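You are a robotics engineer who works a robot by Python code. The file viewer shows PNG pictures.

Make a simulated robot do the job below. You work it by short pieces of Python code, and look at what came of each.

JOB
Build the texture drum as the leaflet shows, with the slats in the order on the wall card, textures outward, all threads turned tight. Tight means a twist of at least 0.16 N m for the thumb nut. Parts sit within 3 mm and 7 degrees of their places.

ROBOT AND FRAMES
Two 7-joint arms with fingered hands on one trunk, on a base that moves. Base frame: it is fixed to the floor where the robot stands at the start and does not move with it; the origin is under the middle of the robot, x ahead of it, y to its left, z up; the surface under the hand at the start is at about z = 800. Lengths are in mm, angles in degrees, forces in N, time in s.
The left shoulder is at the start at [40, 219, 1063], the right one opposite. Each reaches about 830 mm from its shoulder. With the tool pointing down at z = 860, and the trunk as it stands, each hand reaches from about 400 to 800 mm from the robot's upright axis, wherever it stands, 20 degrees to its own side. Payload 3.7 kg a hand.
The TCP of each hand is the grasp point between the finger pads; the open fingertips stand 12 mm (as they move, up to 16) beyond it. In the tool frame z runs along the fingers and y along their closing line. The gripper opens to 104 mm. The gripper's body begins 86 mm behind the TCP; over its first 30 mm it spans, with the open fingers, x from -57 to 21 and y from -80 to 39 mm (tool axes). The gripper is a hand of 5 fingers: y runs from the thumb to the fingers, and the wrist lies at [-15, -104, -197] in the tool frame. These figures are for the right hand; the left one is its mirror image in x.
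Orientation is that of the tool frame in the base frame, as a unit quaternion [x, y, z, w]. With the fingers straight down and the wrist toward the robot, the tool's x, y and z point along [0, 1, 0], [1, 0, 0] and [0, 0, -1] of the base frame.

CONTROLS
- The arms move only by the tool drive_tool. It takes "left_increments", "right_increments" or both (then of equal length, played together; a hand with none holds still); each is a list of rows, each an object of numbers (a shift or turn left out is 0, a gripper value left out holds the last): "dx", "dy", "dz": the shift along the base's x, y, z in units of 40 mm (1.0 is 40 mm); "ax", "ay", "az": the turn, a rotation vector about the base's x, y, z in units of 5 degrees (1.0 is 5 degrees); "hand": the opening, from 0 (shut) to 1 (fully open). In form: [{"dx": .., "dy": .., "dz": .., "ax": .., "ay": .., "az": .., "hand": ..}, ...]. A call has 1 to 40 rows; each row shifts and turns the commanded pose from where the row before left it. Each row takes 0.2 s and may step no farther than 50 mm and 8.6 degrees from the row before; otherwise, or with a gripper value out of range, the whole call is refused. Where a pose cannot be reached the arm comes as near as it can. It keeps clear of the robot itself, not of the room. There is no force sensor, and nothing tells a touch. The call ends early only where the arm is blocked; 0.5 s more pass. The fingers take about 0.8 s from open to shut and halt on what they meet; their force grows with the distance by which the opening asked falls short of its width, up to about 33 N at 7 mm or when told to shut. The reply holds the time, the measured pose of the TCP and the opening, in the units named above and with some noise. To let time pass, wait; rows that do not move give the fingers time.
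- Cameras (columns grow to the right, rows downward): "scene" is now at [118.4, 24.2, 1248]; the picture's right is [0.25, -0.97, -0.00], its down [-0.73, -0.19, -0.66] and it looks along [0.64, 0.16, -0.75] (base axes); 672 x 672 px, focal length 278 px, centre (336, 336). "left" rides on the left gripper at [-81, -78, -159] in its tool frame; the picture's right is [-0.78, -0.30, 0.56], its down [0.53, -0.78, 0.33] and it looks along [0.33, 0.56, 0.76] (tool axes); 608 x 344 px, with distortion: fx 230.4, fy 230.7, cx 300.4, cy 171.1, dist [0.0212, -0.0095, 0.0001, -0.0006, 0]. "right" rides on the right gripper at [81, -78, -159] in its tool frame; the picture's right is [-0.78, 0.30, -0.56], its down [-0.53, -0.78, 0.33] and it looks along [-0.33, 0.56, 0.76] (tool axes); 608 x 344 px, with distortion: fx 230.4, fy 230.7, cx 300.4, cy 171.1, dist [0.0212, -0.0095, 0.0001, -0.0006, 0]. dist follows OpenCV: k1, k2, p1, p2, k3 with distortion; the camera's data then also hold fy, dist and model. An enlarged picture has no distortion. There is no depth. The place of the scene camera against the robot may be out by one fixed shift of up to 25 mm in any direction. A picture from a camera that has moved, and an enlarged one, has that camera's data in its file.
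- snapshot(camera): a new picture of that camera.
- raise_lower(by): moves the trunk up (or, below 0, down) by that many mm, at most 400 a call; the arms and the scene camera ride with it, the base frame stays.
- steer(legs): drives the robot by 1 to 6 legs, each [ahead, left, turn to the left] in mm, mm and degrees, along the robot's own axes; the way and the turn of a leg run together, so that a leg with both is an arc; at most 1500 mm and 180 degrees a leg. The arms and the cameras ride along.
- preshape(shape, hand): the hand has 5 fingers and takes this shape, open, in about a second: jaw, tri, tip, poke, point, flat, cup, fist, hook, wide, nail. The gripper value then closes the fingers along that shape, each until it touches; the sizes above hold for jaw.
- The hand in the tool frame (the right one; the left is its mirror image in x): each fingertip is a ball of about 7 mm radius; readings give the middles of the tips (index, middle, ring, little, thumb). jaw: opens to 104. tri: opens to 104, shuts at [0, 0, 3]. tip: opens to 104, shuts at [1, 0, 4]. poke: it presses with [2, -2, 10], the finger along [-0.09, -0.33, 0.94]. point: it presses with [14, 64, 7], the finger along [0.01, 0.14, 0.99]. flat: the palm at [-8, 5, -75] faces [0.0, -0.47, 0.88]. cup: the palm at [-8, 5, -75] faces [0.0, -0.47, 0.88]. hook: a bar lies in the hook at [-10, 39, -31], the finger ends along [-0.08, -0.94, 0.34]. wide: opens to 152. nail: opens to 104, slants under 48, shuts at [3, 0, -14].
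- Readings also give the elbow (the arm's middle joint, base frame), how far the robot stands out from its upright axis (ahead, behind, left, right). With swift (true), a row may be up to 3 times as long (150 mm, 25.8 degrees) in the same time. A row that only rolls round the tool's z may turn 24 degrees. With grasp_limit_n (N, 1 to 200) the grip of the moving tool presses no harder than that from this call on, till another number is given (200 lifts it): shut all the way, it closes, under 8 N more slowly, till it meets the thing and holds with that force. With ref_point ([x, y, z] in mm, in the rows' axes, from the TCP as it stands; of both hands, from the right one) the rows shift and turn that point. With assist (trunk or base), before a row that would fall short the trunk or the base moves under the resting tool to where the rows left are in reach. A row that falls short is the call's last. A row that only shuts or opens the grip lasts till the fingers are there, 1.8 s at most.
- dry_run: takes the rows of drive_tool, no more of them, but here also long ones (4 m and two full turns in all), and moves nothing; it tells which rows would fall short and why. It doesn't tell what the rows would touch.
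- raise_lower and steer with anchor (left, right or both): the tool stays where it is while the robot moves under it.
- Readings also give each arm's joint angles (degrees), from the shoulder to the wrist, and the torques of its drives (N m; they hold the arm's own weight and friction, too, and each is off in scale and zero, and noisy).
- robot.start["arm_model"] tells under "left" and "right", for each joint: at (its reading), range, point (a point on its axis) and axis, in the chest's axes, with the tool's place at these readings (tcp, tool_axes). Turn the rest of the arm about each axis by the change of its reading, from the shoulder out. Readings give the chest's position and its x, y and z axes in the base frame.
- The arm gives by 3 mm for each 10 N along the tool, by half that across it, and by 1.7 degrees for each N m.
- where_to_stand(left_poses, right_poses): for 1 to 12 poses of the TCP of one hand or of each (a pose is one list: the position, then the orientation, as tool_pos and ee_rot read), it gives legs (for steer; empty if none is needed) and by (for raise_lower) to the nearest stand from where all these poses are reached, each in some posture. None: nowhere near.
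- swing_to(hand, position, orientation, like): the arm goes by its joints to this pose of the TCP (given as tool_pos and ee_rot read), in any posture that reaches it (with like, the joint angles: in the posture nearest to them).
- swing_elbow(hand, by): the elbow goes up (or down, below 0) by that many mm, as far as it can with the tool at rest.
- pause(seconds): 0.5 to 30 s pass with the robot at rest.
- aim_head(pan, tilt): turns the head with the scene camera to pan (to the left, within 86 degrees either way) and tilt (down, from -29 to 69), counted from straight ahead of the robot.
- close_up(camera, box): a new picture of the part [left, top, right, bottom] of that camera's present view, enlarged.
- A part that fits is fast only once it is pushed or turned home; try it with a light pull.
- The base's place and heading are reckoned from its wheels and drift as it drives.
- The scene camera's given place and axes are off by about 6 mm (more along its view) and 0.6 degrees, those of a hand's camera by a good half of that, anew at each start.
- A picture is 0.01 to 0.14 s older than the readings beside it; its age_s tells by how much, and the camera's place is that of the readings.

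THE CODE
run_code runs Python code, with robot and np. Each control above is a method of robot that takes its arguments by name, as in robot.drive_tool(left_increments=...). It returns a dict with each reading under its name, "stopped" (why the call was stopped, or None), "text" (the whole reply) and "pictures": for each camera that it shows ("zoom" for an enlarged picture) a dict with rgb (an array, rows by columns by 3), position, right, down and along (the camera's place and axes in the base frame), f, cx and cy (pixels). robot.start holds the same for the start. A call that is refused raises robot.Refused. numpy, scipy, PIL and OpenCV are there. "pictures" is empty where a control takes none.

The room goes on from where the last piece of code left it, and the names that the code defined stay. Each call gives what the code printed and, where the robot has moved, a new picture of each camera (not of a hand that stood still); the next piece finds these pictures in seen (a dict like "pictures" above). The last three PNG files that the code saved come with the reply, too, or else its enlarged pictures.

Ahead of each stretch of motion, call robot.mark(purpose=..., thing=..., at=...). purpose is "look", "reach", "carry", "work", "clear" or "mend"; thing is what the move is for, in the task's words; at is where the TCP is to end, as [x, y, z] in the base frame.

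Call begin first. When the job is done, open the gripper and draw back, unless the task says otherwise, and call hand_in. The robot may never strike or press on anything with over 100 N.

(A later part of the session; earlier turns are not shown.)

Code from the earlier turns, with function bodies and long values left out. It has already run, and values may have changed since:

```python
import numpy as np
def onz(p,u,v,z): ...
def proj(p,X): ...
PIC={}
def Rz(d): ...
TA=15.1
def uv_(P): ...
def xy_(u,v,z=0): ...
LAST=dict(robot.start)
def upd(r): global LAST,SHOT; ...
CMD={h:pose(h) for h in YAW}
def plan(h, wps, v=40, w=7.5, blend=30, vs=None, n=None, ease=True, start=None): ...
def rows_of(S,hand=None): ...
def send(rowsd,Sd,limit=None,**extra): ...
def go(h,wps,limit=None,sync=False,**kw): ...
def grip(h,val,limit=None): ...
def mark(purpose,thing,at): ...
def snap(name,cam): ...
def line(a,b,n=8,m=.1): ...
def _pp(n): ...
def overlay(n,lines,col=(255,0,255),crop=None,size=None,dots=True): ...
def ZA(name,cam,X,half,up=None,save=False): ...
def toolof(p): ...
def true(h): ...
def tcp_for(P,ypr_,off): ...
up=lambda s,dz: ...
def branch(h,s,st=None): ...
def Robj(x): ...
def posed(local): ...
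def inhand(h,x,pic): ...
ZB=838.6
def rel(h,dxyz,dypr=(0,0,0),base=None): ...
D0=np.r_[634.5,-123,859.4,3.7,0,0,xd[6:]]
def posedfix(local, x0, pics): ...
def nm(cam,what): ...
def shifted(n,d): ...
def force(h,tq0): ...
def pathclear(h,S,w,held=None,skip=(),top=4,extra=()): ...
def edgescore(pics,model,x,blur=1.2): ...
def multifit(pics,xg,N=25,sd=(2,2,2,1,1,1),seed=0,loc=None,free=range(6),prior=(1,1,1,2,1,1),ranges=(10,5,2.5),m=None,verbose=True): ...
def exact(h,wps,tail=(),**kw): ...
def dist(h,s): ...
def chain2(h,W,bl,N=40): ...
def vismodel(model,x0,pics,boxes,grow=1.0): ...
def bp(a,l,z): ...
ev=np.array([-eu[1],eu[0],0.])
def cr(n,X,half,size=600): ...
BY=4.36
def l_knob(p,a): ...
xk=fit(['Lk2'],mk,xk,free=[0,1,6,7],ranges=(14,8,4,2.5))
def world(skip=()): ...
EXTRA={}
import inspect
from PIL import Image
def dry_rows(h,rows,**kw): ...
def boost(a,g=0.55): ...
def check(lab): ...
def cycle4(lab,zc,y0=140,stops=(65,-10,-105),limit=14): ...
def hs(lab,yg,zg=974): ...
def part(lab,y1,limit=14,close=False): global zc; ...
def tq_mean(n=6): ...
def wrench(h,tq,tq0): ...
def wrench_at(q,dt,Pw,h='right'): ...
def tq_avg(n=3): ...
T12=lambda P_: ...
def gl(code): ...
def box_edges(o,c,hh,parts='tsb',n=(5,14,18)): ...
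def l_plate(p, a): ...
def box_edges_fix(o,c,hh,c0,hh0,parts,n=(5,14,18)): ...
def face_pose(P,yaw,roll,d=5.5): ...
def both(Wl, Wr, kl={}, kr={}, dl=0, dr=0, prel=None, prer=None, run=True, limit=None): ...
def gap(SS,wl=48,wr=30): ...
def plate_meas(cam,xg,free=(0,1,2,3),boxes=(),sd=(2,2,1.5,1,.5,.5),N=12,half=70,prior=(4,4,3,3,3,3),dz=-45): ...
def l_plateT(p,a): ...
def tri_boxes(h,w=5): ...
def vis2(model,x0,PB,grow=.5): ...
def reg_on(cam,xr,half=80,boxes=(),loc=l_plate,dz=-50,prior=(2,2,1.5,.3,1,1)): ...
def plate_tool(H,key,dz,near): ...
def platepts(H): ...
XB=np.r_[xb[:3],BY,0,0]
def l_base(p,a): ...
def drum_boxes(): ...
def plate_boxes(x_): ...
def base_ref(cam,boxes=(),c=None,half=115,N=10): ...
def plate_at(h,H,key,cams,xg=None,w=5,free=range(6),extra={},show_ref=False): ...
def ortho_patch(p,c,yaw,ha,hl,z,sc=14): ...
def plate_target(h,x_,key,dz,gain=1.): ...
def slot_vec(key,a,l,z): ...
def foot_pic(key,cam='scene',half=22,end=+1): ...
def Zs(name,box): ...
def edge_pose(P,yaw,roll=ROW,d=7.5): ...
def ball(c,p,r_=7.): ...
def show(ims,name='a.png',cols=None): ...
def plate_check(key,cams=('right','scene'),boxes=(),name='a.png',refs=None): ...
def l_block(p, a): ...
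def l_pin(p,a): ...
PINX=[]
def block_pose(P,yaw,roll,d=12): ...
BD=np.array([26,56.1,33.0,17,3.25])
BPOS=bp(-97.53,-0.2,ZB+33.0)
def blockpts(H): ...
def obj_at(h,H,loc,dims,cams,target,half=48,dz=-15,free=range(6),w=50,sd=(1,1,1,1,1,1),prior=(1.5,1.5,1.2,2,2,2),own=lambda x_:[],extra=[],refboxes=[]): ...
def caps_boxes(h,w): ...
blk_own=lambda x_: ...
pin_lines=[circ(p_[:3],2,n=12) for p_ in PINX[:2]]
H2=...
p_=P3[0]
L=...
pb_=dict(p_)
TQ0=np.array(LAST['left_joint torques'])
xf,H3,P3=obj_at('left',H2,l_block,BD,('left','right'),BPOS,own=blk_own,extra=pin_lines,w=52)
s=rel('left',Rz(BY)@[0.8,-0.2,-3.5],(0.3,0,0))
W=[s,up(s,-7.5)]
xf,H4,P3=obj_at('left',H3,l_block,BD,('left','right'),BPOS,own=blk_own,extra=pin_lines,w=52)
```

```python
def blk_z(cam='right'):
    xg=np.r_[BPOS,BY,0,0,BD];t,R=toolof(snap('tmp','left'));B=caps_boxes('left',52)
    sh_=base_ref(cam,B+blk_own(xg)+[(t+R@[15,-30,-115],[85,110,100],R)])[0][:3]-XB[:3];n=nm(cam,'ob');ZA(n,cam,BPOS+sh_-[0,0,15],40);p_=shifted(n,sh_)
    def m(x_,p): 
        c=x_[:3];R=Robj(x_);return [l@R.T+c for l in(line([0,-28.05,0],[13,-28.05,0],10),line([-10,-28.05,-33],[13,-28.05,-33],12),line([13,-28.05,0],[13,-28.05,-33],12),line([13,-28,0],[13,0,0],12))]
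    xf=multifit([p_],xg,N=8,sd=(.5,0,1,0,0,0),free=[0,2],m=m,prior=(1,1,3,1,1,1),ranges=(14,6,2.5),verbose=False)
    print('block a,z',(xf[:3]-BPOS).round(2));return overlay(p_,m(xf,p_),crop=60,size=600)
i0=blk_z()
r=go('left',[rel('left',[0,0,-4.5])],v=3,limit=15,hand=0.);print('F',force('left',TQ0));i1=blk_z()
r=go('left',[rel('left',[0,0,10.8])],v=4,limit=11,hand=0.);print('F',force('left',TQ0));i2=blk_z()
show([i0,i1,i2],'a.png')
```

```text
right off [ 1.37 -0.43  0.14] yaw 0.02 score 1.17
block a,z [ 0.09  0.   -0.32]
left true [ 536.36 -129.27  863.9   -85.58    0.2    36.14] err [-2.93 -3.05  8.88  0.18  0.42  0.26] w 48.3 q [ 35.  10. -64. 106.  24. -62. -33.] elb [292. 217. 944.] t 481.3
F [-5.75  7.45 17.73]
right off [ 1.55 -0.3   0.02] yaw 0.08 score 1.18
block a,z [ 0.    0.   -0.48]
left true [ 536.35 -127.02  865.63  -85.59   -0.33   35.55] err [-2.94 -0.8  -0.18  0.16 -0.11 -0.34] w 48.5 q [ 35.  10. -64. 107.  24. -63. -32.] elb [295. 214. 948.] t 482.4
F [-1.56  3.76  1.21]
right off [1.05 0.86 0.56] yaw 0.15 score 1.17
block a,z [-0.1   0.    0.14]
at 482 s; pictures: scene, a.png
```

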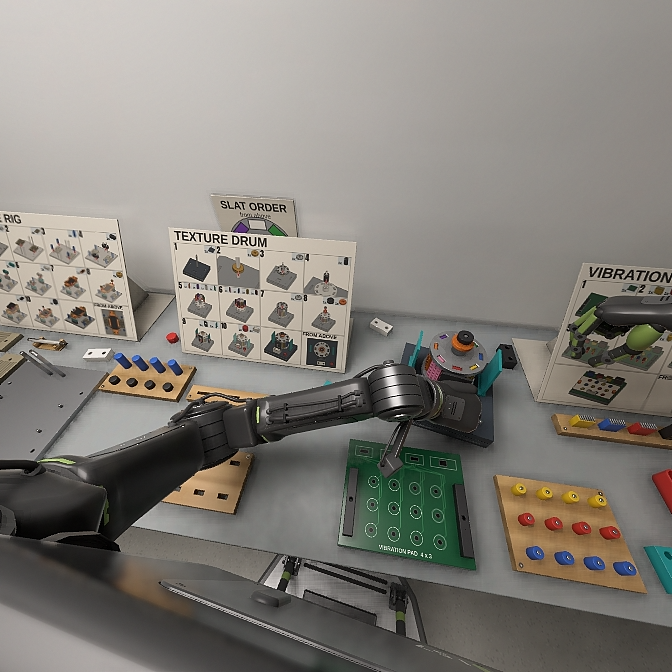

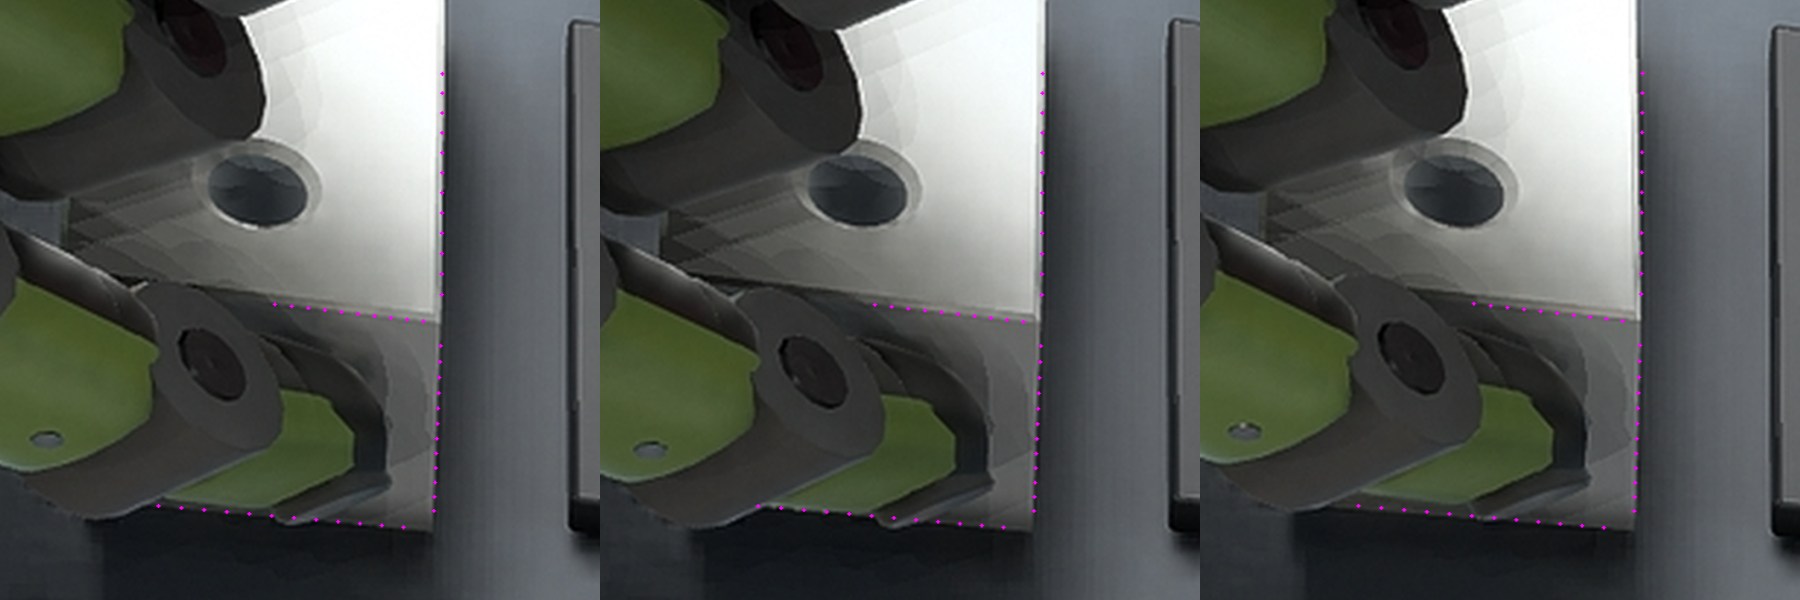

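```python
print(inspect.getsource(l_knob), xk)
Pk=np.array([490.1,563,812.]);ZA('Sk','scene',Pk,45);ZA('Sk2','scene',Pk+[0,-20,60],170)
pics=['Sk','Spl1','Lpl1','Spl2']
show([cr(n_,Pk,35,470) for n_ in pics],'a.png')
Image.fromarray(PIC['Sk2']['rgb']).save('b.png')
```

```text
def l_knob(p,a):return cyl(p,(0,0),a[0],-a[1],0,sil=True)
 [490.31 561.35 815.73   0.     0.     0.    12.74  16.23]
at 482 s; pictures: a.png, b.png
```

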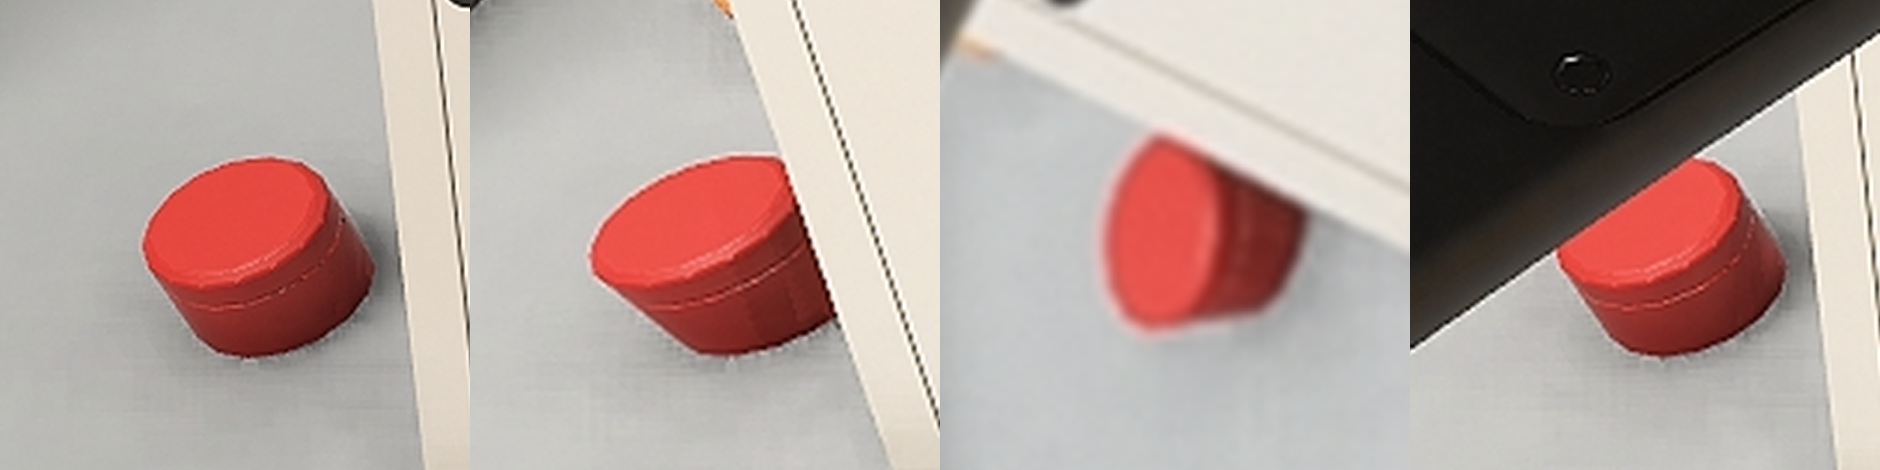

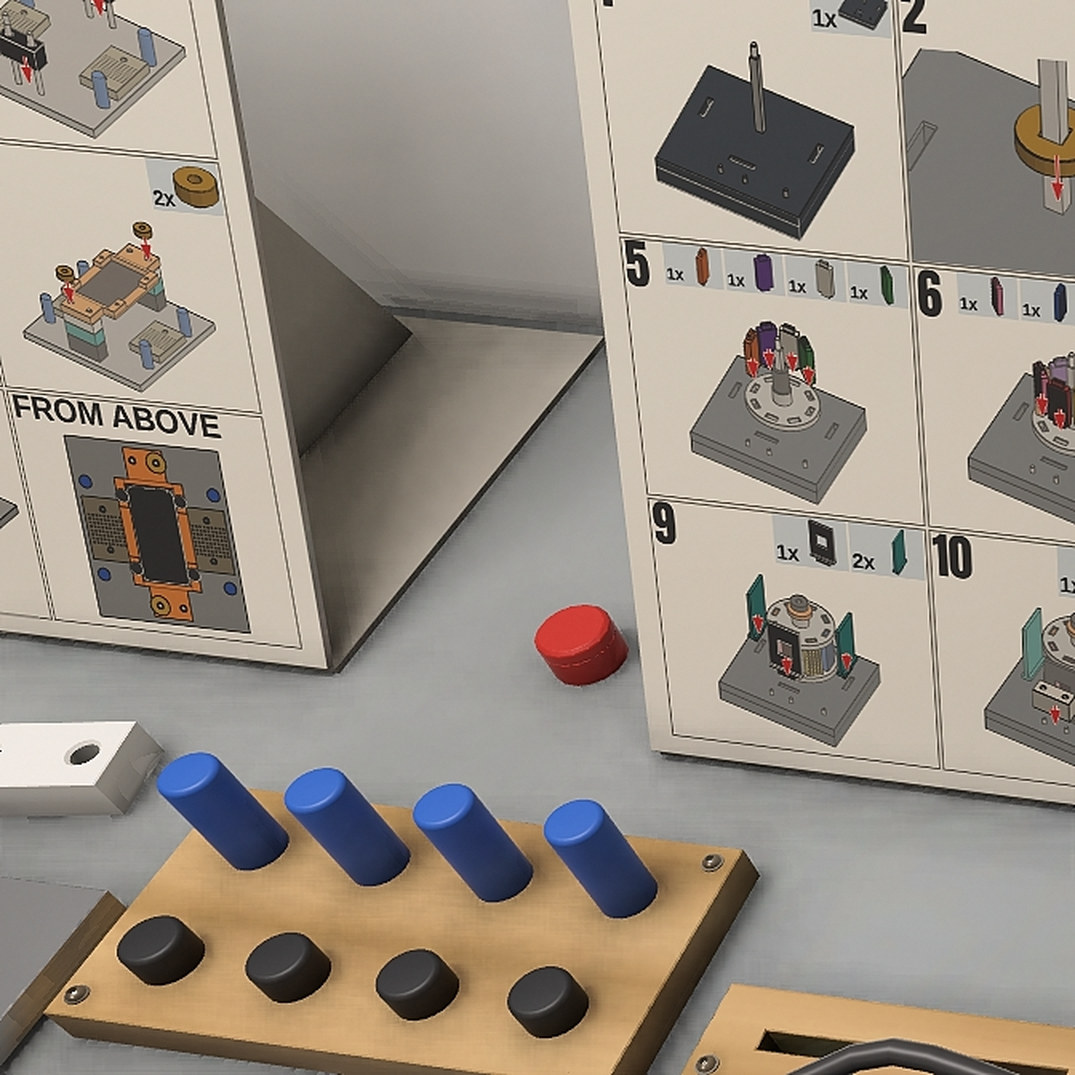

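```python
p=_pp('Sk2')
for lab,(u_,v_),z_ in(('leaflet BL',(652,750),803),('leaflet3 BR',(330,667),803),('pegboard back right',(742,851),816),('peg1 base',(629,892),816),('peg4 base',(260,845),816)):
    print(lab,uv_(onz(p,u_,v_,z_)).round(1))
pb_=onz(p,629,892,816)
for z_ in(845,855,860,865): print(z_,proj(p,np.r_[pb_[:2],z_]).round())
B=world()
for k in('leaflet','leaflet3'):
    c,sz,R=B[k];print(k,[uv_(c+R@(np.array(sz)/2*[-1,a,b])).round() for a in(-1,1) for b in(-1,1)])
xg=np.r_[490.3,563,815.8,0,0,0,12.74,16.3]
XK=multifit(['Sk'],xg,N=10,sd=(2,2,0,0,0,0),free=[0,1,6],m=posedfix(l_knob,xg,['Sk']),prior=(4,4,1,1,1,1,.5),ranges=(16,8,2.5));print(XK,uv_(XK[:3]))
def lf_lines(k):
    c,sz,R=B[k];P=[c+R@(np.array(sz)/2*[-1,a,b]) for a,b in((-1,-1),(1,-1),(1,1),(-1,1),(-1,-1))];return [line(P[i],P[i+1],30,0) for i in range(4)]
show([overlay('Sk2',lf_lines('leaflet')+lf_lines('leaflet3')+posed(l_knob)(XK,p))],'a.png')
```

```text
leaflet BL [580.6 366.7 803. ]
leaflet3 BR [599.2 504.3 803. ]
pegboard back right [536.5 304.4 816. ]
peg1 base [515.6 333.1 816. ]
peg4 base [514.7 465.2 816. ]
845 [590. 840.]
855 [576. 822.]
860 [569. 812.]
865 [562. 802.]
leaflet [array([581., -51., 803.]), array([ 736.,  -51., 1065.]), array([581., 364., 803.]), array([ 736.,  364., 1065.])]
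leaflet3 [array([600., 565., 803.]), array([ 755.,  565., 1065.]), array([600., 980., 803.]), array([ 755.,  980., 1065.])]
1.2 [490.36 561.08 815.8    0.     0.     0.  ]
1.2 [490.36 561.08 815.8    0.     0.     0.  ]
1.2 [490.36 561.08 815.8    0.     0.     0.  ]
[490.36 561.08 815.8    0.     0.     0.    12.75  16.3 ] [619.59 413.97 815.8 ]
at 482 s; pictures: a.png
```

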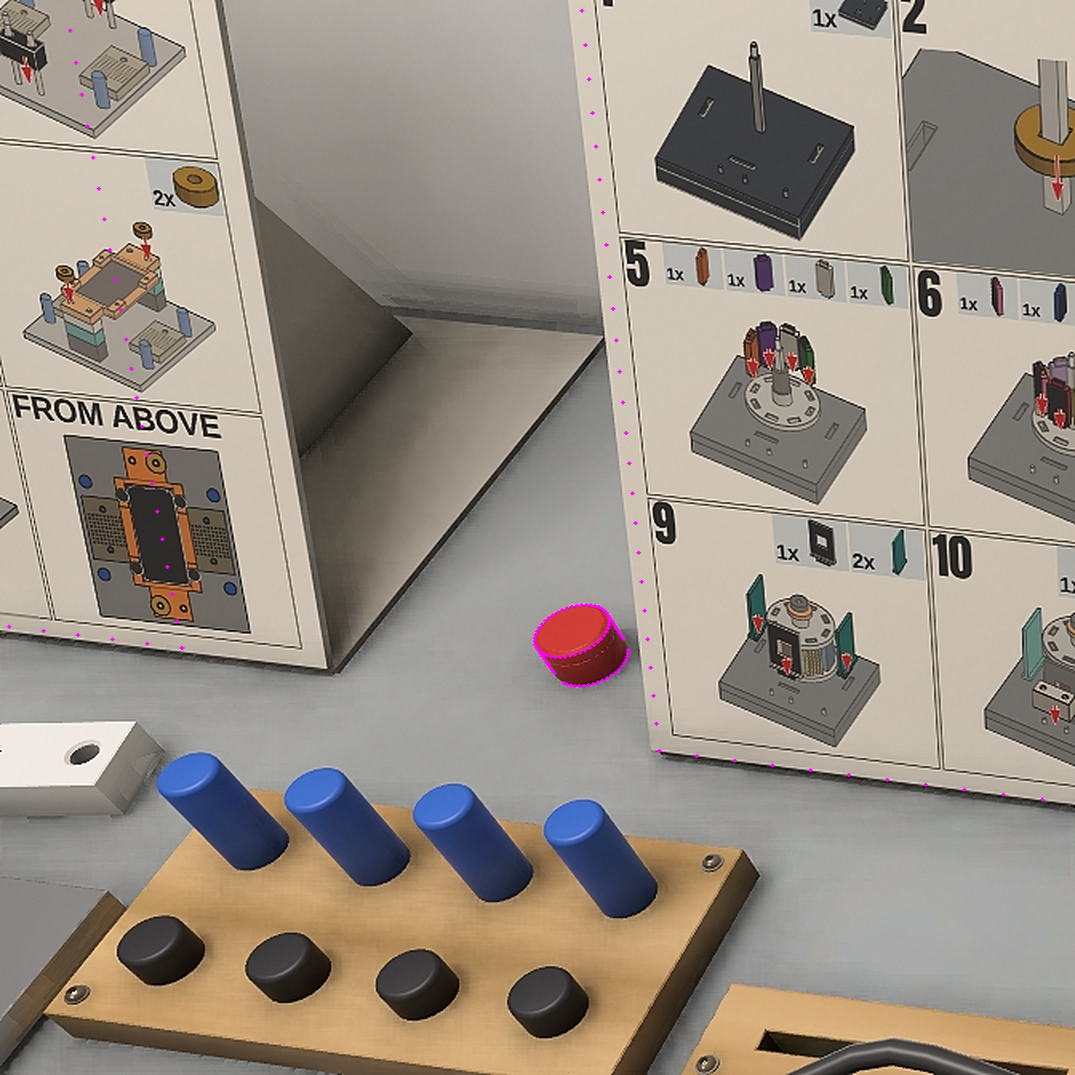

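```python
B=world();c,sz,R=B['leaflet3'];EXTRA['leaflet3']=(c-ev*61,sz,R);c,sz,R=B['leaflet'];EXTRA['leaflet']=(c+ev*3,sz,R)
EXTRA['pegs']=(xy_(515,399,828),[24,156,58],TA);EXTRA['pegboard']=(xy_(480,400,815),[115,195,32],TA)
EXTRA['block']=(BPOS-[0,0,16.5],[26,56,33],BY);EXTRA.pop('pins',None)
_w1=world
def world(skip=()):
    B=_w1(())
    for k in('top0','top1','disc'):B.pop(k,None)
    for i,a_ in enumerate((0,22.5,45,67.5,90,112.5,135,157.5)):
        B[f'top{i}']=([*D0[:2],924],[109,22,9.3],BY+a_);B[f'disc{i}']=([*D0[:2],854.5],[109,22,10],BY+a_)
    return {k:v for k,v in B.items() if not any(k.startswith(s_) for s_ in skip)}
KPOS=np.r_[PINX[2][:2],ZB+16.3];KOFF=np.array([0,-1.5,3.3])
def knob_pose(P,yaw,roll=0,d=5.5): return tcp_for(np.array(P)-[0,0,d],(yaw,0,roll),KOFF)
mid=[((-9,27,4),(-9,35,-11),7.3),((-9,35,-11),(-10,39,-35),8.2),((9,27,4),(9,35,-11),7.3)]
for yw in(25,15,5,-5,-15):
    g=knob_pose(XK[:3],yw);print(yw,pathclear('left',np.array([up(g,60),g]),42,top=4,extra=mid,skip=('table',)),branch('left',g))
for yw in(-60,-75,-86,-95,-105):
  for ro in(0,8):
    g=knob_pose(KPOS,yw,ro);print(yw,ro,pathclear('left',np.array([up(g,40),g]),38,top=3,extra=mid,skip=('table','base')),branch('left',g))
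```

```text
25 [(27.4, 'leaflet', 14, 1.0), (33.5, 'leaflet3', 13, 1.0), (35.2, 'pegboard', 4, 1.0), (37.3, 'pegs', 5, 1.0)] d 509 m 29 [ 81  10 117  75 135  58  87] | m 69 [ 14  66 -20  75  59 -43  14]
15 [(24.5, 'leaflet', 14, 1.0), (34.6, 'pegboard', 4, 1.0), (35.3, 'leaflet3', 13, 1.0), (36.7, 'pegs', 5, 1.0)] d 521 m 30 [ 80  14 117  71 132  64  80] | m 69 [ 13  63 -14  71  69 -45  -7]
5 [(20.6, 'leaflet', 14, 1.0), (35.2, 'pegboard', 4, 1.0), (37.3, 'pegs', 5, 1.0), (38.2, 'leaflet3', 15, 1.0)] d 535 m 31 [ 77  16 114  66 133  71  76] | m 64 [ 15  60 -11  66  77 -50 -27]
-5 [(17.0, 'leaflet', 14, 1.0), (36.9, 'pegboard', 4, 1.0), (39.2, 'pegs', 5, 1.0), (40.8, 'leaflet3', 15, 1.0)] d 550 m 47 [ 64  73 -95  59 -46  32 125] | m 57 [ 19  58  -9  59  82 -56 -44]
-15 [(13.9, 'leaflet', 14, 1.0), (39.7, 'pegboard', 4, 1.0), (41.9, 'leaflet3', 15, 1.0), (42.2, 'pegs', 5, 1.0)] d 567 m 50 [ 25  56  -9  52 -95  64 121] | m 50 [ 25  56  -9  52  85 -64 -59]
-60 0 [(1.9, 'block', 4, 1.0), (8.7, 'green', 6, 1.0), (9.2, 'gR', 13, 0.6)] d 491 m 19 [  83   -4 -111   81 -112   35 -151] | m 22 [ 68  -1 -91  81  58 -50  17]
-60 8 [(3.3, 'block', 4, 1.0), (8.8, 'green', 6, 1.0), (14.9, 'gR', 13, 0.4)] d 480 m 21 [  75   -2 -101   84 -130   48 -150] | m 21 [ 65  -2 -90  84  45 -56  21]
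-75 0 [(-1.0, 'block', 4, 1.0), (5.2, 'gW', 16, 1.0), (8.0, 'gR', 13, 1.0)] d 510 m 15 [  45   -8  -58   75 -131   71  157] | m 22 [ 68  -1 -89  75  74 -49 -10]
-75 8 [(-0.4, 'block', 4, 1.0), (8.8, 'green', 6, 1.0), (14.4, 'gW', 16, 1.0)] d 491 m 15 [  41   -8  -58   81 -141   71  157] | m 22 [ 68  -1 -92  81  61 -48  -1]
-86 0 [(-1.5, 'block', 4, 1.0), (3.3, 'gW', 16, 1.0), (8.7, 'green', 6, 1.0)] d 526 m 20 [ 70  -3 -91  69 -91  49 151] | m 20 [ 70  -3 -91  69  89 -49 -29]
-86 8 [(-1.6, 'block', 4, 1.0), (8.8, 'green', 6, 1.0), (10.0, 'gW', 16, 1.0)] d 504 m 20 [  56   -3  -74   77 -118   60  152] | m 22 [ 68  -1 -90  77  73 -48 -21]
-95 0 [(-1.1, 'block', 4, 1.0), (2.6, 'gW', 5, 0.4), (8.7, 'green', 6, 1.0)] d 541 m 18 [ 70  -5 -90  63 -84  54 136] | m 18 [ 70  -5 -90  63  96 -54 -44]
-95 8 [(-1.7, 'block', 4, 1.0), (7.2, 'gW', 16, 1.0), (8.8, 'green', 6, 1.0)] d 516 m 21 [ 67  -2 -88  72 -97  50 142] | m 21 [ 67  -2 -88  72  83 -50 -38]
-105 0 [(-2.9, 'gW', 5, 0.4), (1.1, 'block', 4, 1.0), (8.7, 'green', 6, 1.0)] d 558 m 14 [ 70  -9 -88  56 -78  60 121] | m 14 [ 70  -9 -88  56 102 -60 -59]
-105 8 [(-0.7, 'block', 4, 1.0), (2.6, 'gW', 5, 0.4), (8.8, 'green', 6, 1.0)] d 532 m 19 [ 70  -4 -91  67 -85  52 125] | m 19 [ 70  -4 -91  67  95 -52 -55]
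at 482 s; pictures: none, as the robot has not moved
```

```python
for yw in(-25,-32,-39,-46,-53):
  for ro in(0,6,12):
    g=knob_pose(KPOS,yw,ro);print(yw,ro,pathclear('left',np.array([up(g,50),g]),34,top=4,extra=mid,skip=('table','base','green')),branch('left',g)[:6],branch('left',g).split('|')[1])
```

```text
-25 0 [(0.4, 'gW', 12, 0.4), (3.8, 'top1', 13, 1.0), (3.8, 'top2', 13, 1.0), (10.2, 'yellow', 13, 1.0)] d 476   m 18 [ 62  -5 -89  85  30 -71  61]
-25 6 [(5.6, 'gW', 12, 0.4), (9.4, 'top1', 13, 0.6), (9.4, 'top2', 13, 0.6), (15.7, 'yellow', 13, 0.8)] d 482   m 15 [ 62  -8 -90  84  27 -76  59]
-25 12 [(11.2, 'gW', 12, 0.6), (14.9, 'top2', 13, 0.6), (15.0, 'top1', 13, 0.6), (21.2, 'top3', 13, 0.6)] d 489   m 12 [ 61 -11 -90  81  24 -81  57]
-32 0 [(1.4, 'gW', 12, 0.4), (4.5, 'top2', 13, 1.0), (5.2, 'top1', 13, 1.0), (11.0, 'yellow', 13, 1.0)] d 476   m 19 [ 65  -4 -92  85  35 -65  56]
-32 6 [(6.3, 'gW', 12, 0.4), (10.3, 'top2', 13, 0.6), (11.3, 'top1', 13, 0.6), (15.3, 'top3', 13, 0.6)] d 478   m 17 [ 62  -6 -89  85  29 -72  52]
-32 12 [(11.8, 'gW', 12, 0.6), (16.0, 'top2', 13, 0.6), (17.0, 'top1', 13, 0.6), (19.6, 'top3', 13, 0.6)] d 482   m 14 [ 61  -9 -90  83  26 -77  51]
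-39 0 [(4.2, 'gW', 12, 0.4), (5.9, 'top2', 13, 1.0), (9.2, 'top3', 13, 1.0), (9.3, 'top1', 13, 1.0)] d 477   m 21 [ 65  -2 -91  85  39 -61  47]
-39 6 [(8.1, 'gW', 12, 0.4), (11.9, 'top2', 13, 0.6), (13.9, 'block', 4, 1.0), (14.0, 'top3', 13, 0.6)] d 477   m 18 [ 62  -5 -88  85  32 -68  45]
-39 12 [(12.8, 'gW', 12, 0.6), (15.7, 'block', 4, 1.0), (17.6, 'top2', 13, 0.6), (19.2, 'top3', 13, 0.6)] d 478   m 16 [ 62  -7 -90  85  28 -72  45]
-46 0 [(7.8, 'gW', 12, 0.4), (7.9, 'top2', 13, 1.0), (8.2, 'block', 4, 1.0), (8.6, 'top3', 13, 1.0)] d 480   m 22 [ 65  -1 -90  84  44 -57  37]
-46 6 [(10.3, 'block', 4, 1.0), (11.1, 'gW', 12, 0.4), (14.1, 'top2', 13, 0.6), (14.5, 'top3', 13, 0.6)] d 477   m 20 [ 65  -3 -91  85  38 -61  39]
-46 12 [(11.9, 'block', 4, 1.0), (14.8, 'gW', 12, 0.6), (19.8, 'top2', 13, 0.6), (20.2, 'top3', 13, 0.6)] d 475   m 18 [ 62  -5 -89  86  30 -68  37]
-53 0 [(5.3, 'block', 4, 1.0), (10.6, 'top3', 13, 1.0), (10.7, 'top2', 13, 1.0), (12.2, 'gR', 15, 1.0)] d 485   m 22 [ 65  -1 -89  83  49 -54  27]
-53 6 [(6.9, 'block', 4, 1.0), (14.4, 'gW', 12, 0.4), (15.3, 'gR', 13, 0.4), (16.7, 'top3', 13, 0.6)] d 479   m 21 [ 65  -2 -90  85  42 -58  30]
-53 12 [(8.5, 'block', 4, 1.0), (17.5, 'gW', 12, 0.6), (19.1, 'gR', 13, 0.6), (22.4, 'top2', 13, 0.6)] d 474   m 19 [ 62  -4 -88  86  34 -64  29]
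at 482 s; pictures: none, as the robot has not moved
```

```python
ROK=8
gK=knob_pose(XK[:3],24,ROK,5.2);pK=knob_pose(KPOS,-45,ROK,5.2)
print(pathclear('left',np.array([up(gK,60),gK]),42,top=3,extra=mid,skip=('table',)),pathclear('left',np.array([up(gK,41),up(gK,40)]),104,top=3,skip=('table',)))
s0=rel('left',[0,0,-2.0]);ec=np.r_[-2.2,-1.8,0,0,0,0]
Wl=[s0+np.r_[Rz(BY)@[-3,0,16],0,0,0],s0+np.r_[Rz(BY)@[-16,4,48],0,0,0],np.r_[470,170,935,-45,0,24],np.r_[xy_(545,400,925),12,0,ROK],up(gK,72)-ec,up(gK,40)-ec]
kl=dict(vs=[8,18,42,42,30,16],blend=[3,18,90,45,20],w=7.5,hand=0.42,hand_at=2.5)
Wall=[s0]+Wl+[gK,up(gK,50),np.r_[xy_(540,380,915),15,0,ROK],np.r_[490,100,925,-20,0,ROK],np.r_[515,-185,915,-45,0,ROK],up(pK,40),pK]
print(chain2('left',Wall,[0,3,18,90,45,20,0,0,25,45,80,30,10]))
S,_=plan('left',Wl,start=s0,**{k:v for k,v in kl.items() if 'hand' not in k});print(len(S),pathclear('left',S,68,top=6,skip=('table',)))
```

```text
[(14.4, 'leaflet', 14, 1.0), (35.6, 'pegboard', 4, 1.0), (38.3, 'pegs', 5, 1.0)] [(18.6, 'leaflet', 14, 1.0), (19.8, 'pegboard', 6, 1.0), (21.6, 'pegs', 4, 1.0)]
(True, 41, 255, '')
28 [(4.8, 'block', 0, 1.3), (6.7, 'gW', 13, 0.0), (14.2, 'base', 3, 0.0), (19.0, 'leaflet', 14, 27.0), (21.4, 'top0', 13, 0.0), (21.4, 'top1', 13, 0.0)]
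at 482 s; pictures: scene
```

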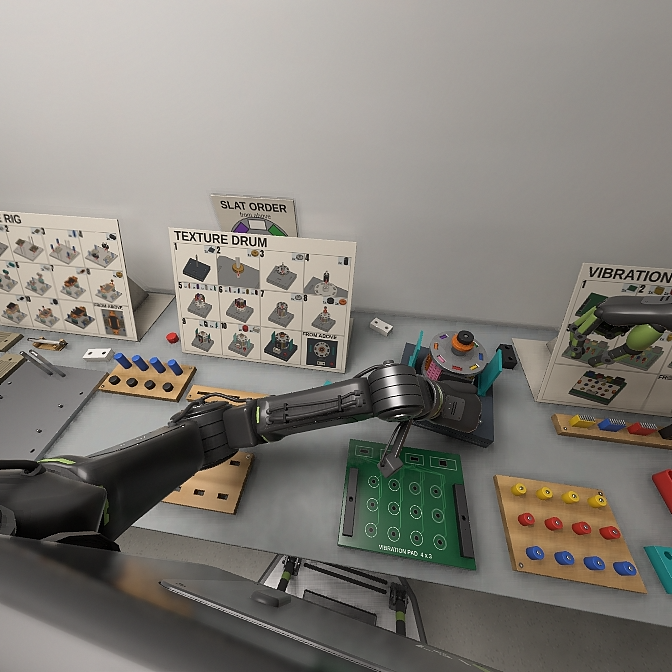

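```python
gK=knob_pose(XK[:3],26,ROK,5.2)
mark('clear','white block',up(s0,48))
S=np.array([CMD['left'],s0,s0,s0,s0]);rows=rows_of(S);rows[2]['hand']=0.68
r=send({'left':rows},{'left':S});print(LAST['left_fingertips'])
Wl=[s0+np.r_[Rz(BY)@[-3,0,16],0,0,0],s0+np.r_[Rz(BY)@[-16,4,48],0,0,0],np.r_[505,170,935,-50,0,22],np.r_[xy_(550,405,925),10,0,ROK],up(gK,72)-ec,up(gK,40)-ec]
ok,t,S=exact('left',Wl,[{'dz':-.25}]*4,**kl);print(ok,t,len(S),min(dist('left',s_) for s_ in S),pathclear('left',S[4:],68,top=4,skip=('table',)))
if ok:
    mark('reach','red knob',Wl[-1])
    r=go('left',Wl,**kl)
    r=upd(robot.preshape(shape='tri',hand='left'));print(LAST['left_width'])
    def knob_meas(cam,xg,free=(0,1),boxes=(),prior=(4,4,1.5,2,3,3),sd=(2,2,1,0,1,1),N=12):
        n=nm(cam,'knob');ZA(n,cam,np.array(xg[:3])-[0,0,8],32)
        m=vismodel(posedfix(l_knob,xg,[n]),xg,[n],list(boxes),0.5)
        xf=multifit([n],xg,N=N,sd=sd,free=list(free),m=m,prior=prior,ranges=(24,12,5,2.5),verbose=False)
        print(cam,'knob',xf.round(2),'d',(xf[:3]-xg[:3]).round(2),'score',round(edgescore([n],m,xf),2));return xf,n,m
    xK,n,m=knob_meas('left',XK,free=(0,1,2))
    ZA('Sq','scene',bp(-50,0,870),100)
    show([overlay(n,m(xK,_pp(n)),crop=120,size=700),cr('Sq',bp(-50,0,870),100,700)],'a.png')
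```

```text
left true [ 536.58 -128.33  864.51  -85.67   -0.15   35.49] err [-2.71 -2.11  0.69  0.08  0.07 -0.4 ] w 72.1 q [ 35.  10. -64. 107.  24. -63. -32.] elb [294. 215. 948.] t 484.2
[[-0.5, 43.2, 3.7], [9.0, -3.4, -48.1], [25.3, -6.7, -54.8], [35.4, -7.7, -62.7], [0.5, -43.5, 3.3]]
True every row is in reach 28 291.2833975842055 [(19.7, 'leaflet', 14, 23.0), (25.0, 'block', 0, 0.0), (26.7, 'gW', 0, 2.3), (37.0, 'pegboard', 6, 23.0)]
left true [492.25 561.6  854.    26.02   0.11   7.83] err [-1.85 -1.53  0.13  0.02  0.11 -0.17] w 43.3 q [ 11.  58.  -4.  84.  42. -60.  15.] elb [ 120.  424. 1042.] t 490.8
95.0
left knob [490.57 560.83 816.25   0.     0.     0.    12.75  16.3 ] d [ 0.21 -0.25  0.45] score 0.96
at 494 s; pictures: scene, left, a.png
```

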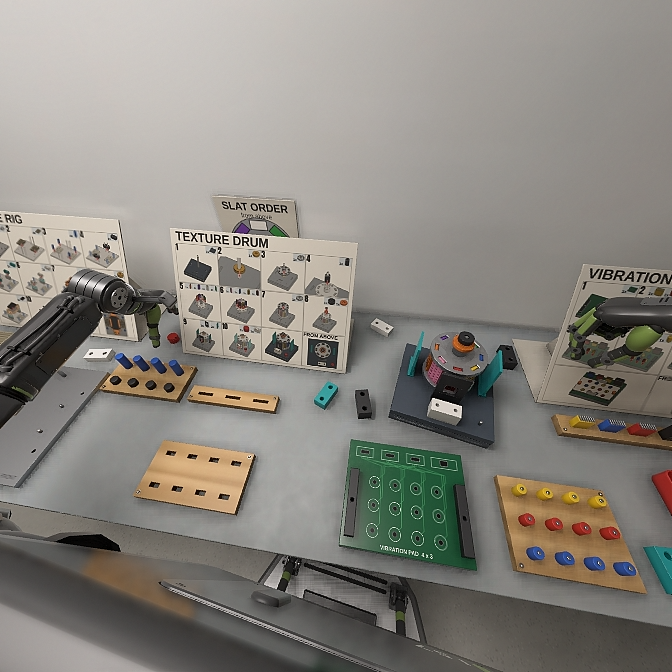

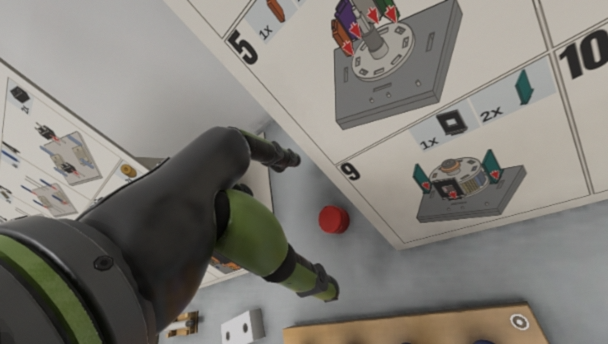

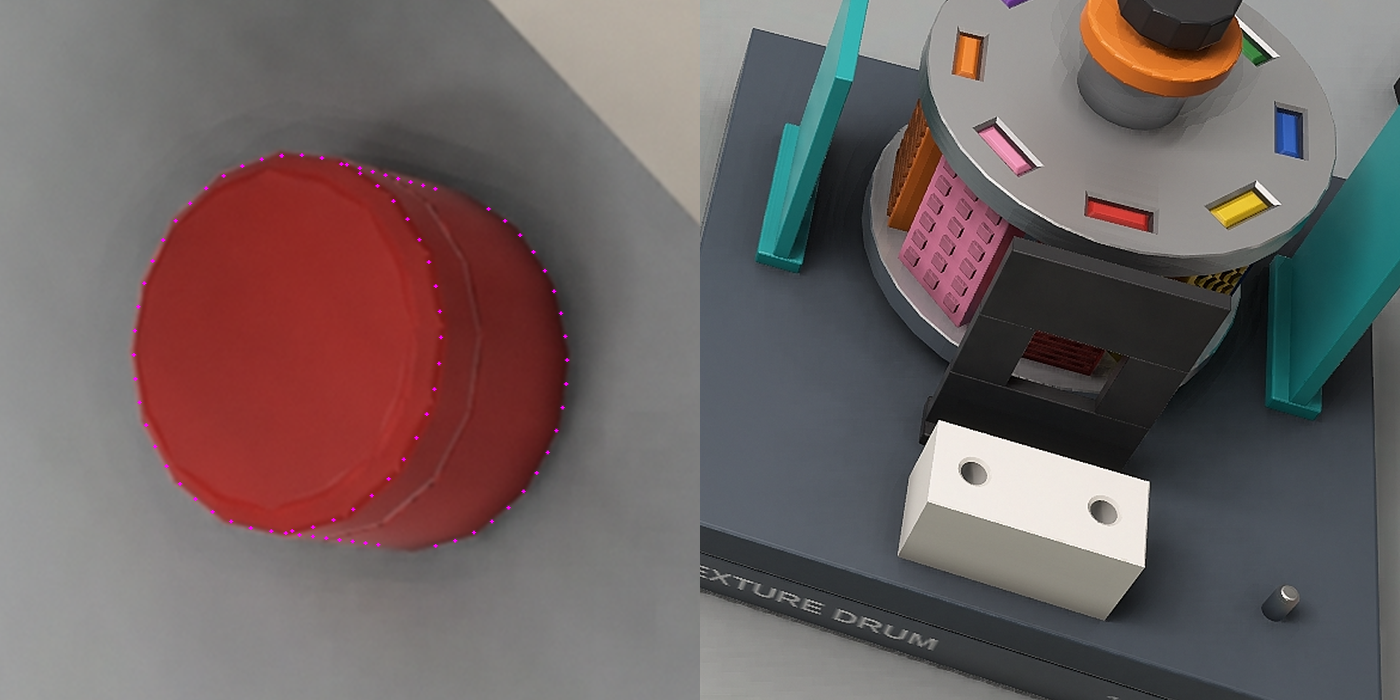

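```python
gK=knob_pose(xK[:3],26,ROK,5.0);e=true('left')-CMD['left']
W=[up(gK,14)-e,gK-e]
ok,t,S=exact('left',W,v=12,vs=[10,5],blend=1,hand=0.40);print(ok,t,len(S))
if ok:
    mark('reach','red knob',gK)
    r=go('left',W,v=12,vs=[10,5],blend=1,hand=0.40);print(LAST['left_fingertips'])
    x1,n,m=knob_meas('left',xK,free=(0,1,2),boxes=tri_boxes('left',42))
    t_,R_=toolof(PIC[n]);tips=t_+np.array(LAST['left_fingertips'])[[0,1,4]]@R_.T;print(((tips-x1[:3])@Rz(26)).round(1),inhand('left',x1,n)[0])
    ZA('Sq','scene',xK[:3],45)
    show([overlay(n,m(x1,_pp(n)),crop=160,size=700),cr('Sq',xK[:3],45,700)],'a.png')
```

```text
True every row is in reach 7
left true [491.85 559.46 815.12  26.03  -0.01   7.83] err [-2.11 -3.17  1.22  0.03  0.1  -0.34] w 38.7 q [ 11.  55.  -6.  79.  39. -55.  14.] elb [ 124.  411. 1023.] t 497.4
[[-7.6, 25.6, 4.1], [9.7, 26.7, 4.3], [25.2, -7.5, -56.8], [36.0, -8.3, -61.7], [-0.2, -25.6, 2.6]]
left knob [489.74 560.28 816.7    0.     0.     0.    12.75  16.3 ] d [-0.83 -0.55  0.45] score 0.95
[[ 27.1  -8.6  -6.7]
 [ 28.2   8.5  -4.5]
 [-24.1  -1.5  -4.2]] [ 1.87 -1.54 -1.33]
at 497 s; pictures: scene, left, a.png
```

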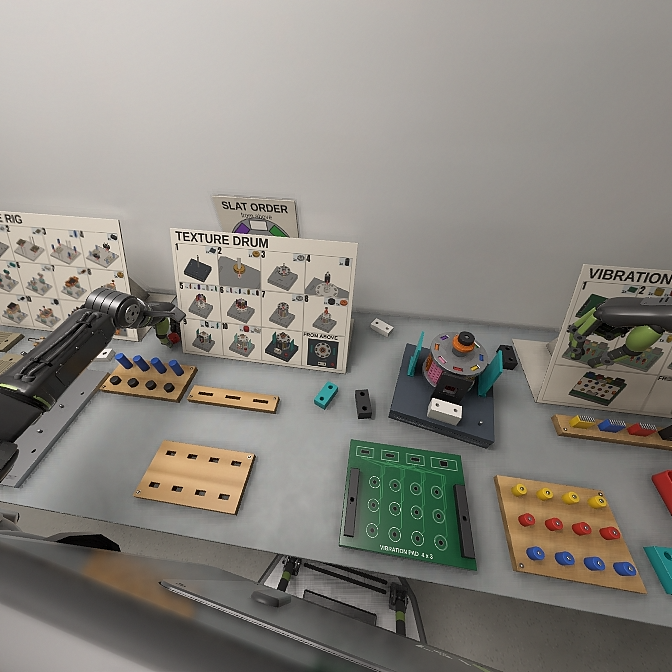

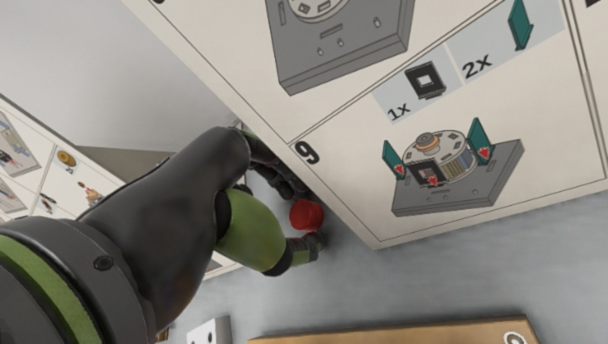

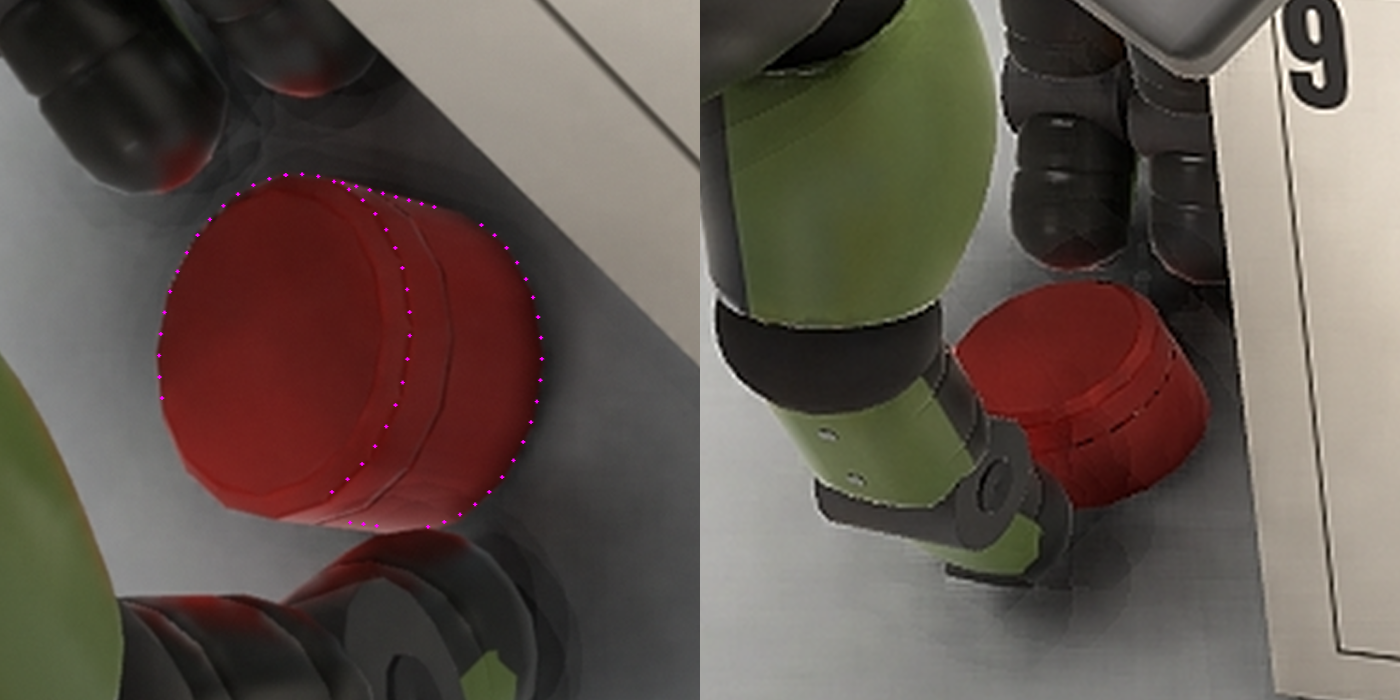

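```python
import inspect
mark('reach','red knob',CMD['left'])
r=grip('left',0,11)
print(r['text'][:400])
n=nm('left','k');ZA(n,'left',x1[:3],45);show([_pp(n)['rgb']],'a.png')
```

```text
left true [491.74 559.56 815.72  26.05   0.02   7.86] err [-2.22 -3.06  1.81  0.05  0.12 -0.31] w 17.6 q [ 11.  55.  -6.  79.  39. -55.  14.] elb [ 124.  411. 1023.] t 498.9
[[-9.3, 14.9, 5.0], [9.0, 15.6, 4.3], [24.0, -7.2, -60.1], [35.8, -7.4, -65.9], [0.1, -18.6, 2.2]]
t: 498.9
left_tool_pos: [493.4, 560.5, 815.3]
left_ee_rot: [0.528, 0.846, 0.037, -0.059]
left_width: 17.6
left_shape: tri
left_fingertips: [[-9.3, 14.9, 5.0], [9.0, 15.6, 4.3], [24.0, -7.2, -60.1], [35.8, -7.4, -65.9], [0.1, -18.6, 2.2]]
left_joint angles: [10.7, 55.1, -5.8, 79.4, 39.1, -55.1, 13.8]
left_joint torques: [6.64, 10.14, 5.35, 5.55, -0.18, 0.79, -0.21]
left_elbow: [124.1, 411.3, 1022.6
at 499 s; pictures: scene, left, a.png
```

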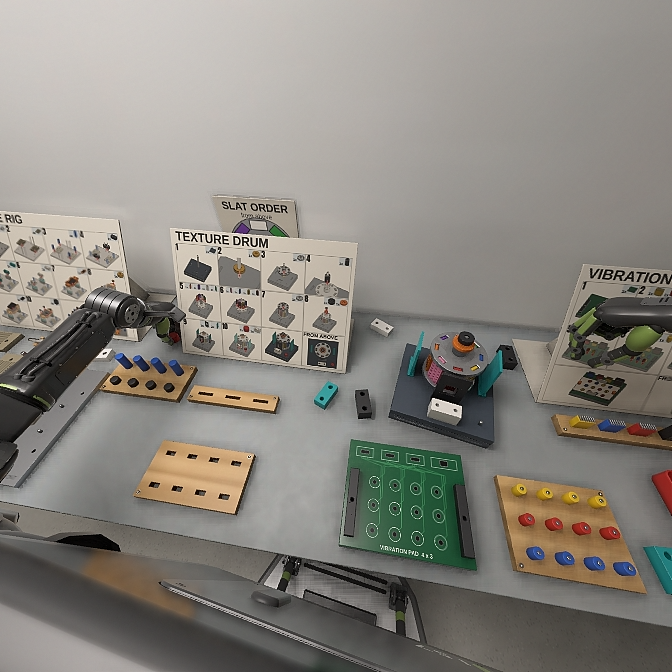

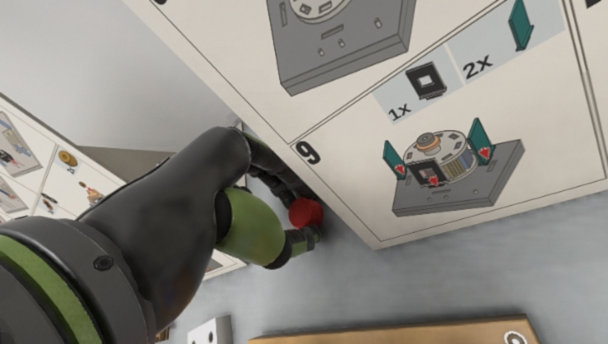

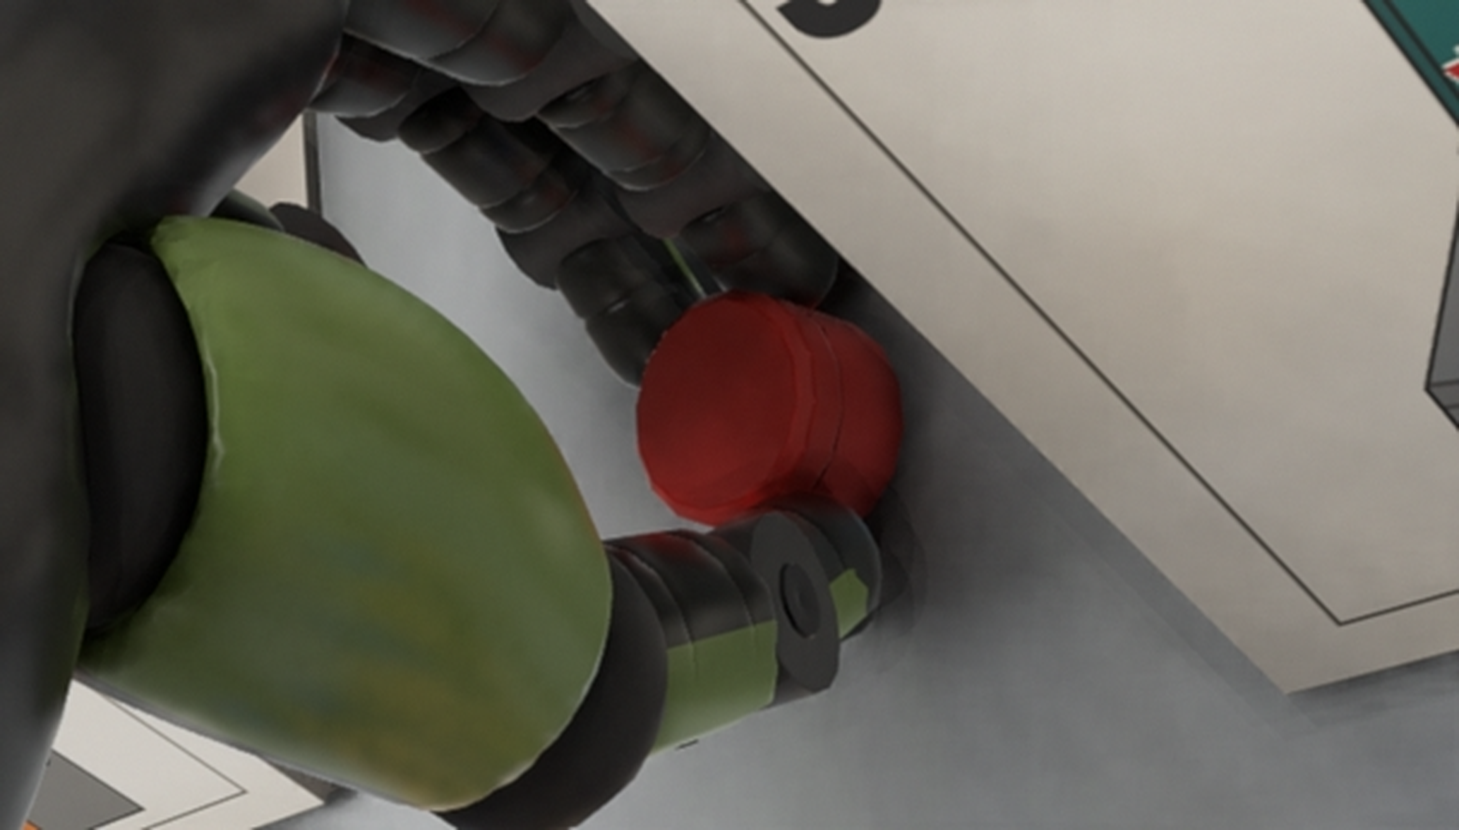

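```python
xg=x1.copy()
xk0,n,m=knob_meas('left',xg,free=(0,1,2,4,5),boxes=tri_boxes('left',20),prior=(3,3,1,2,2,2))
HK=inhand('left',xk0,n);print(HK[0].round(2),HK[1].round(3))
show([overlay(n,m(xk0,_pp(n)),crop=80,size=700)],'a.png')
gK=CMD['left'].copy()
pK=knob_pose(KPOS,-45,ROK,5.2);print(pK)
Wc=[up(gK,50),np.r_[xy_(540,380,915),15,0,8],np.array([490,100,925,-20,0,8.]),np.array([515,-185,915,-45,0,8.]),up(pK,30)]
held=np.array([[12.75*np.cos(a),12.75*np.sin(a),z] for a in np.arange(0,6.28,.5) for z in(-1,15)])
S,_=plan('left',Wc,blend=25,w=8);print(len(S))
print(pathclear('left',S,20,held=held,top=6,extra=mid))
```

```text
left knob [490.96 560.68 817.8    0.     0.83   1.64  12.75  16.3 ] d [1.23 0.4  1.1 ] score 0.97
[ 1.62 -0.2  -1.88] [[-0.44  0.89  0.11]
 [ 0.9   0.44  0.02]
 [-0.03  0.11 -0.99]]
[ 548.57 -200.08  852.97  -45.      0.      8.  ]
25
[(-2.2, 'table', 99, 0.0), (10.5, 'gW', 12, 23.7), (14.4, 'leaflet', 14, 0.0), (16.1, 'top2', 13, 24.0), (16.7, 'top3', 13, 24.0), (18.7, 'top1', 12, 24.0)]
at 499 s; pictures: a.png
```

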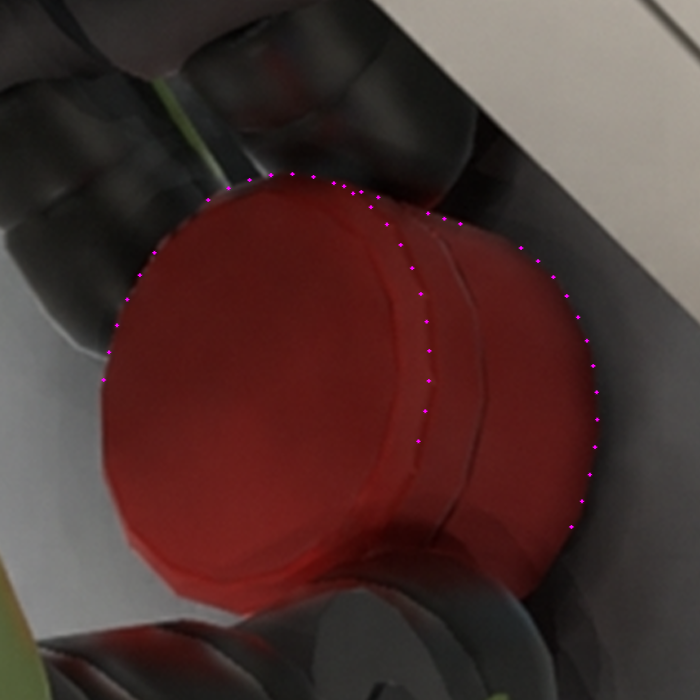

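```python
mark('carry','red knob',up(pK,30))
r=go('left',[up(gK,16),up(gK,50)],vs=[8,18],blend=1)
t,R=toolof(snap('tmp','left'));xg=np.r_[t+R@HK[0],0,0,0,12.75,16.3]
xk1,n,m=knob_meas('left',xg,free=(0,1,2,4,5),boxes=tri_boxes('left',20),prior=(2,2,1,2,2,2))
H1=inhand('left',xk1,n);print(H1[0].round(2),H1[1].round(3));print(LAST['left_fingertips'])
show([overlay(n,m(xk1,_pp(n)),crop=120,size=800)],'a.png')
```

```text
left true [492.07 560.74 865.41  26.03  -0.     7.82] err [-1.89 -1.89  1.51  0.03  0.1  -0.35] w 18.0 q [ 11.  59.  -4.  85.  42. -61.  15.] elb [ 120.  425. 1045.] t 500.4
left knob [491.22 562.31 867.2    0.     3.01   1.43  12.75  16.3 ] d [-0.08  0.45 -0.29] score 1.07
[ 2.02 -0.08 -1.53] [[-0.44  0.9   0.08]
 [ 0.9   0.44 -0.  ]
 [-0.04  0.07 -1.  ]]
[[-7.7, 14.1, 3.9], [9.1, 14.9, 3.5], [24.5, -3.9, -66.6], [36.8, -5.1, -70.3], [0.1, -18.6, 2.2]]
at 500 s; pictures: scene, left, a.png
```

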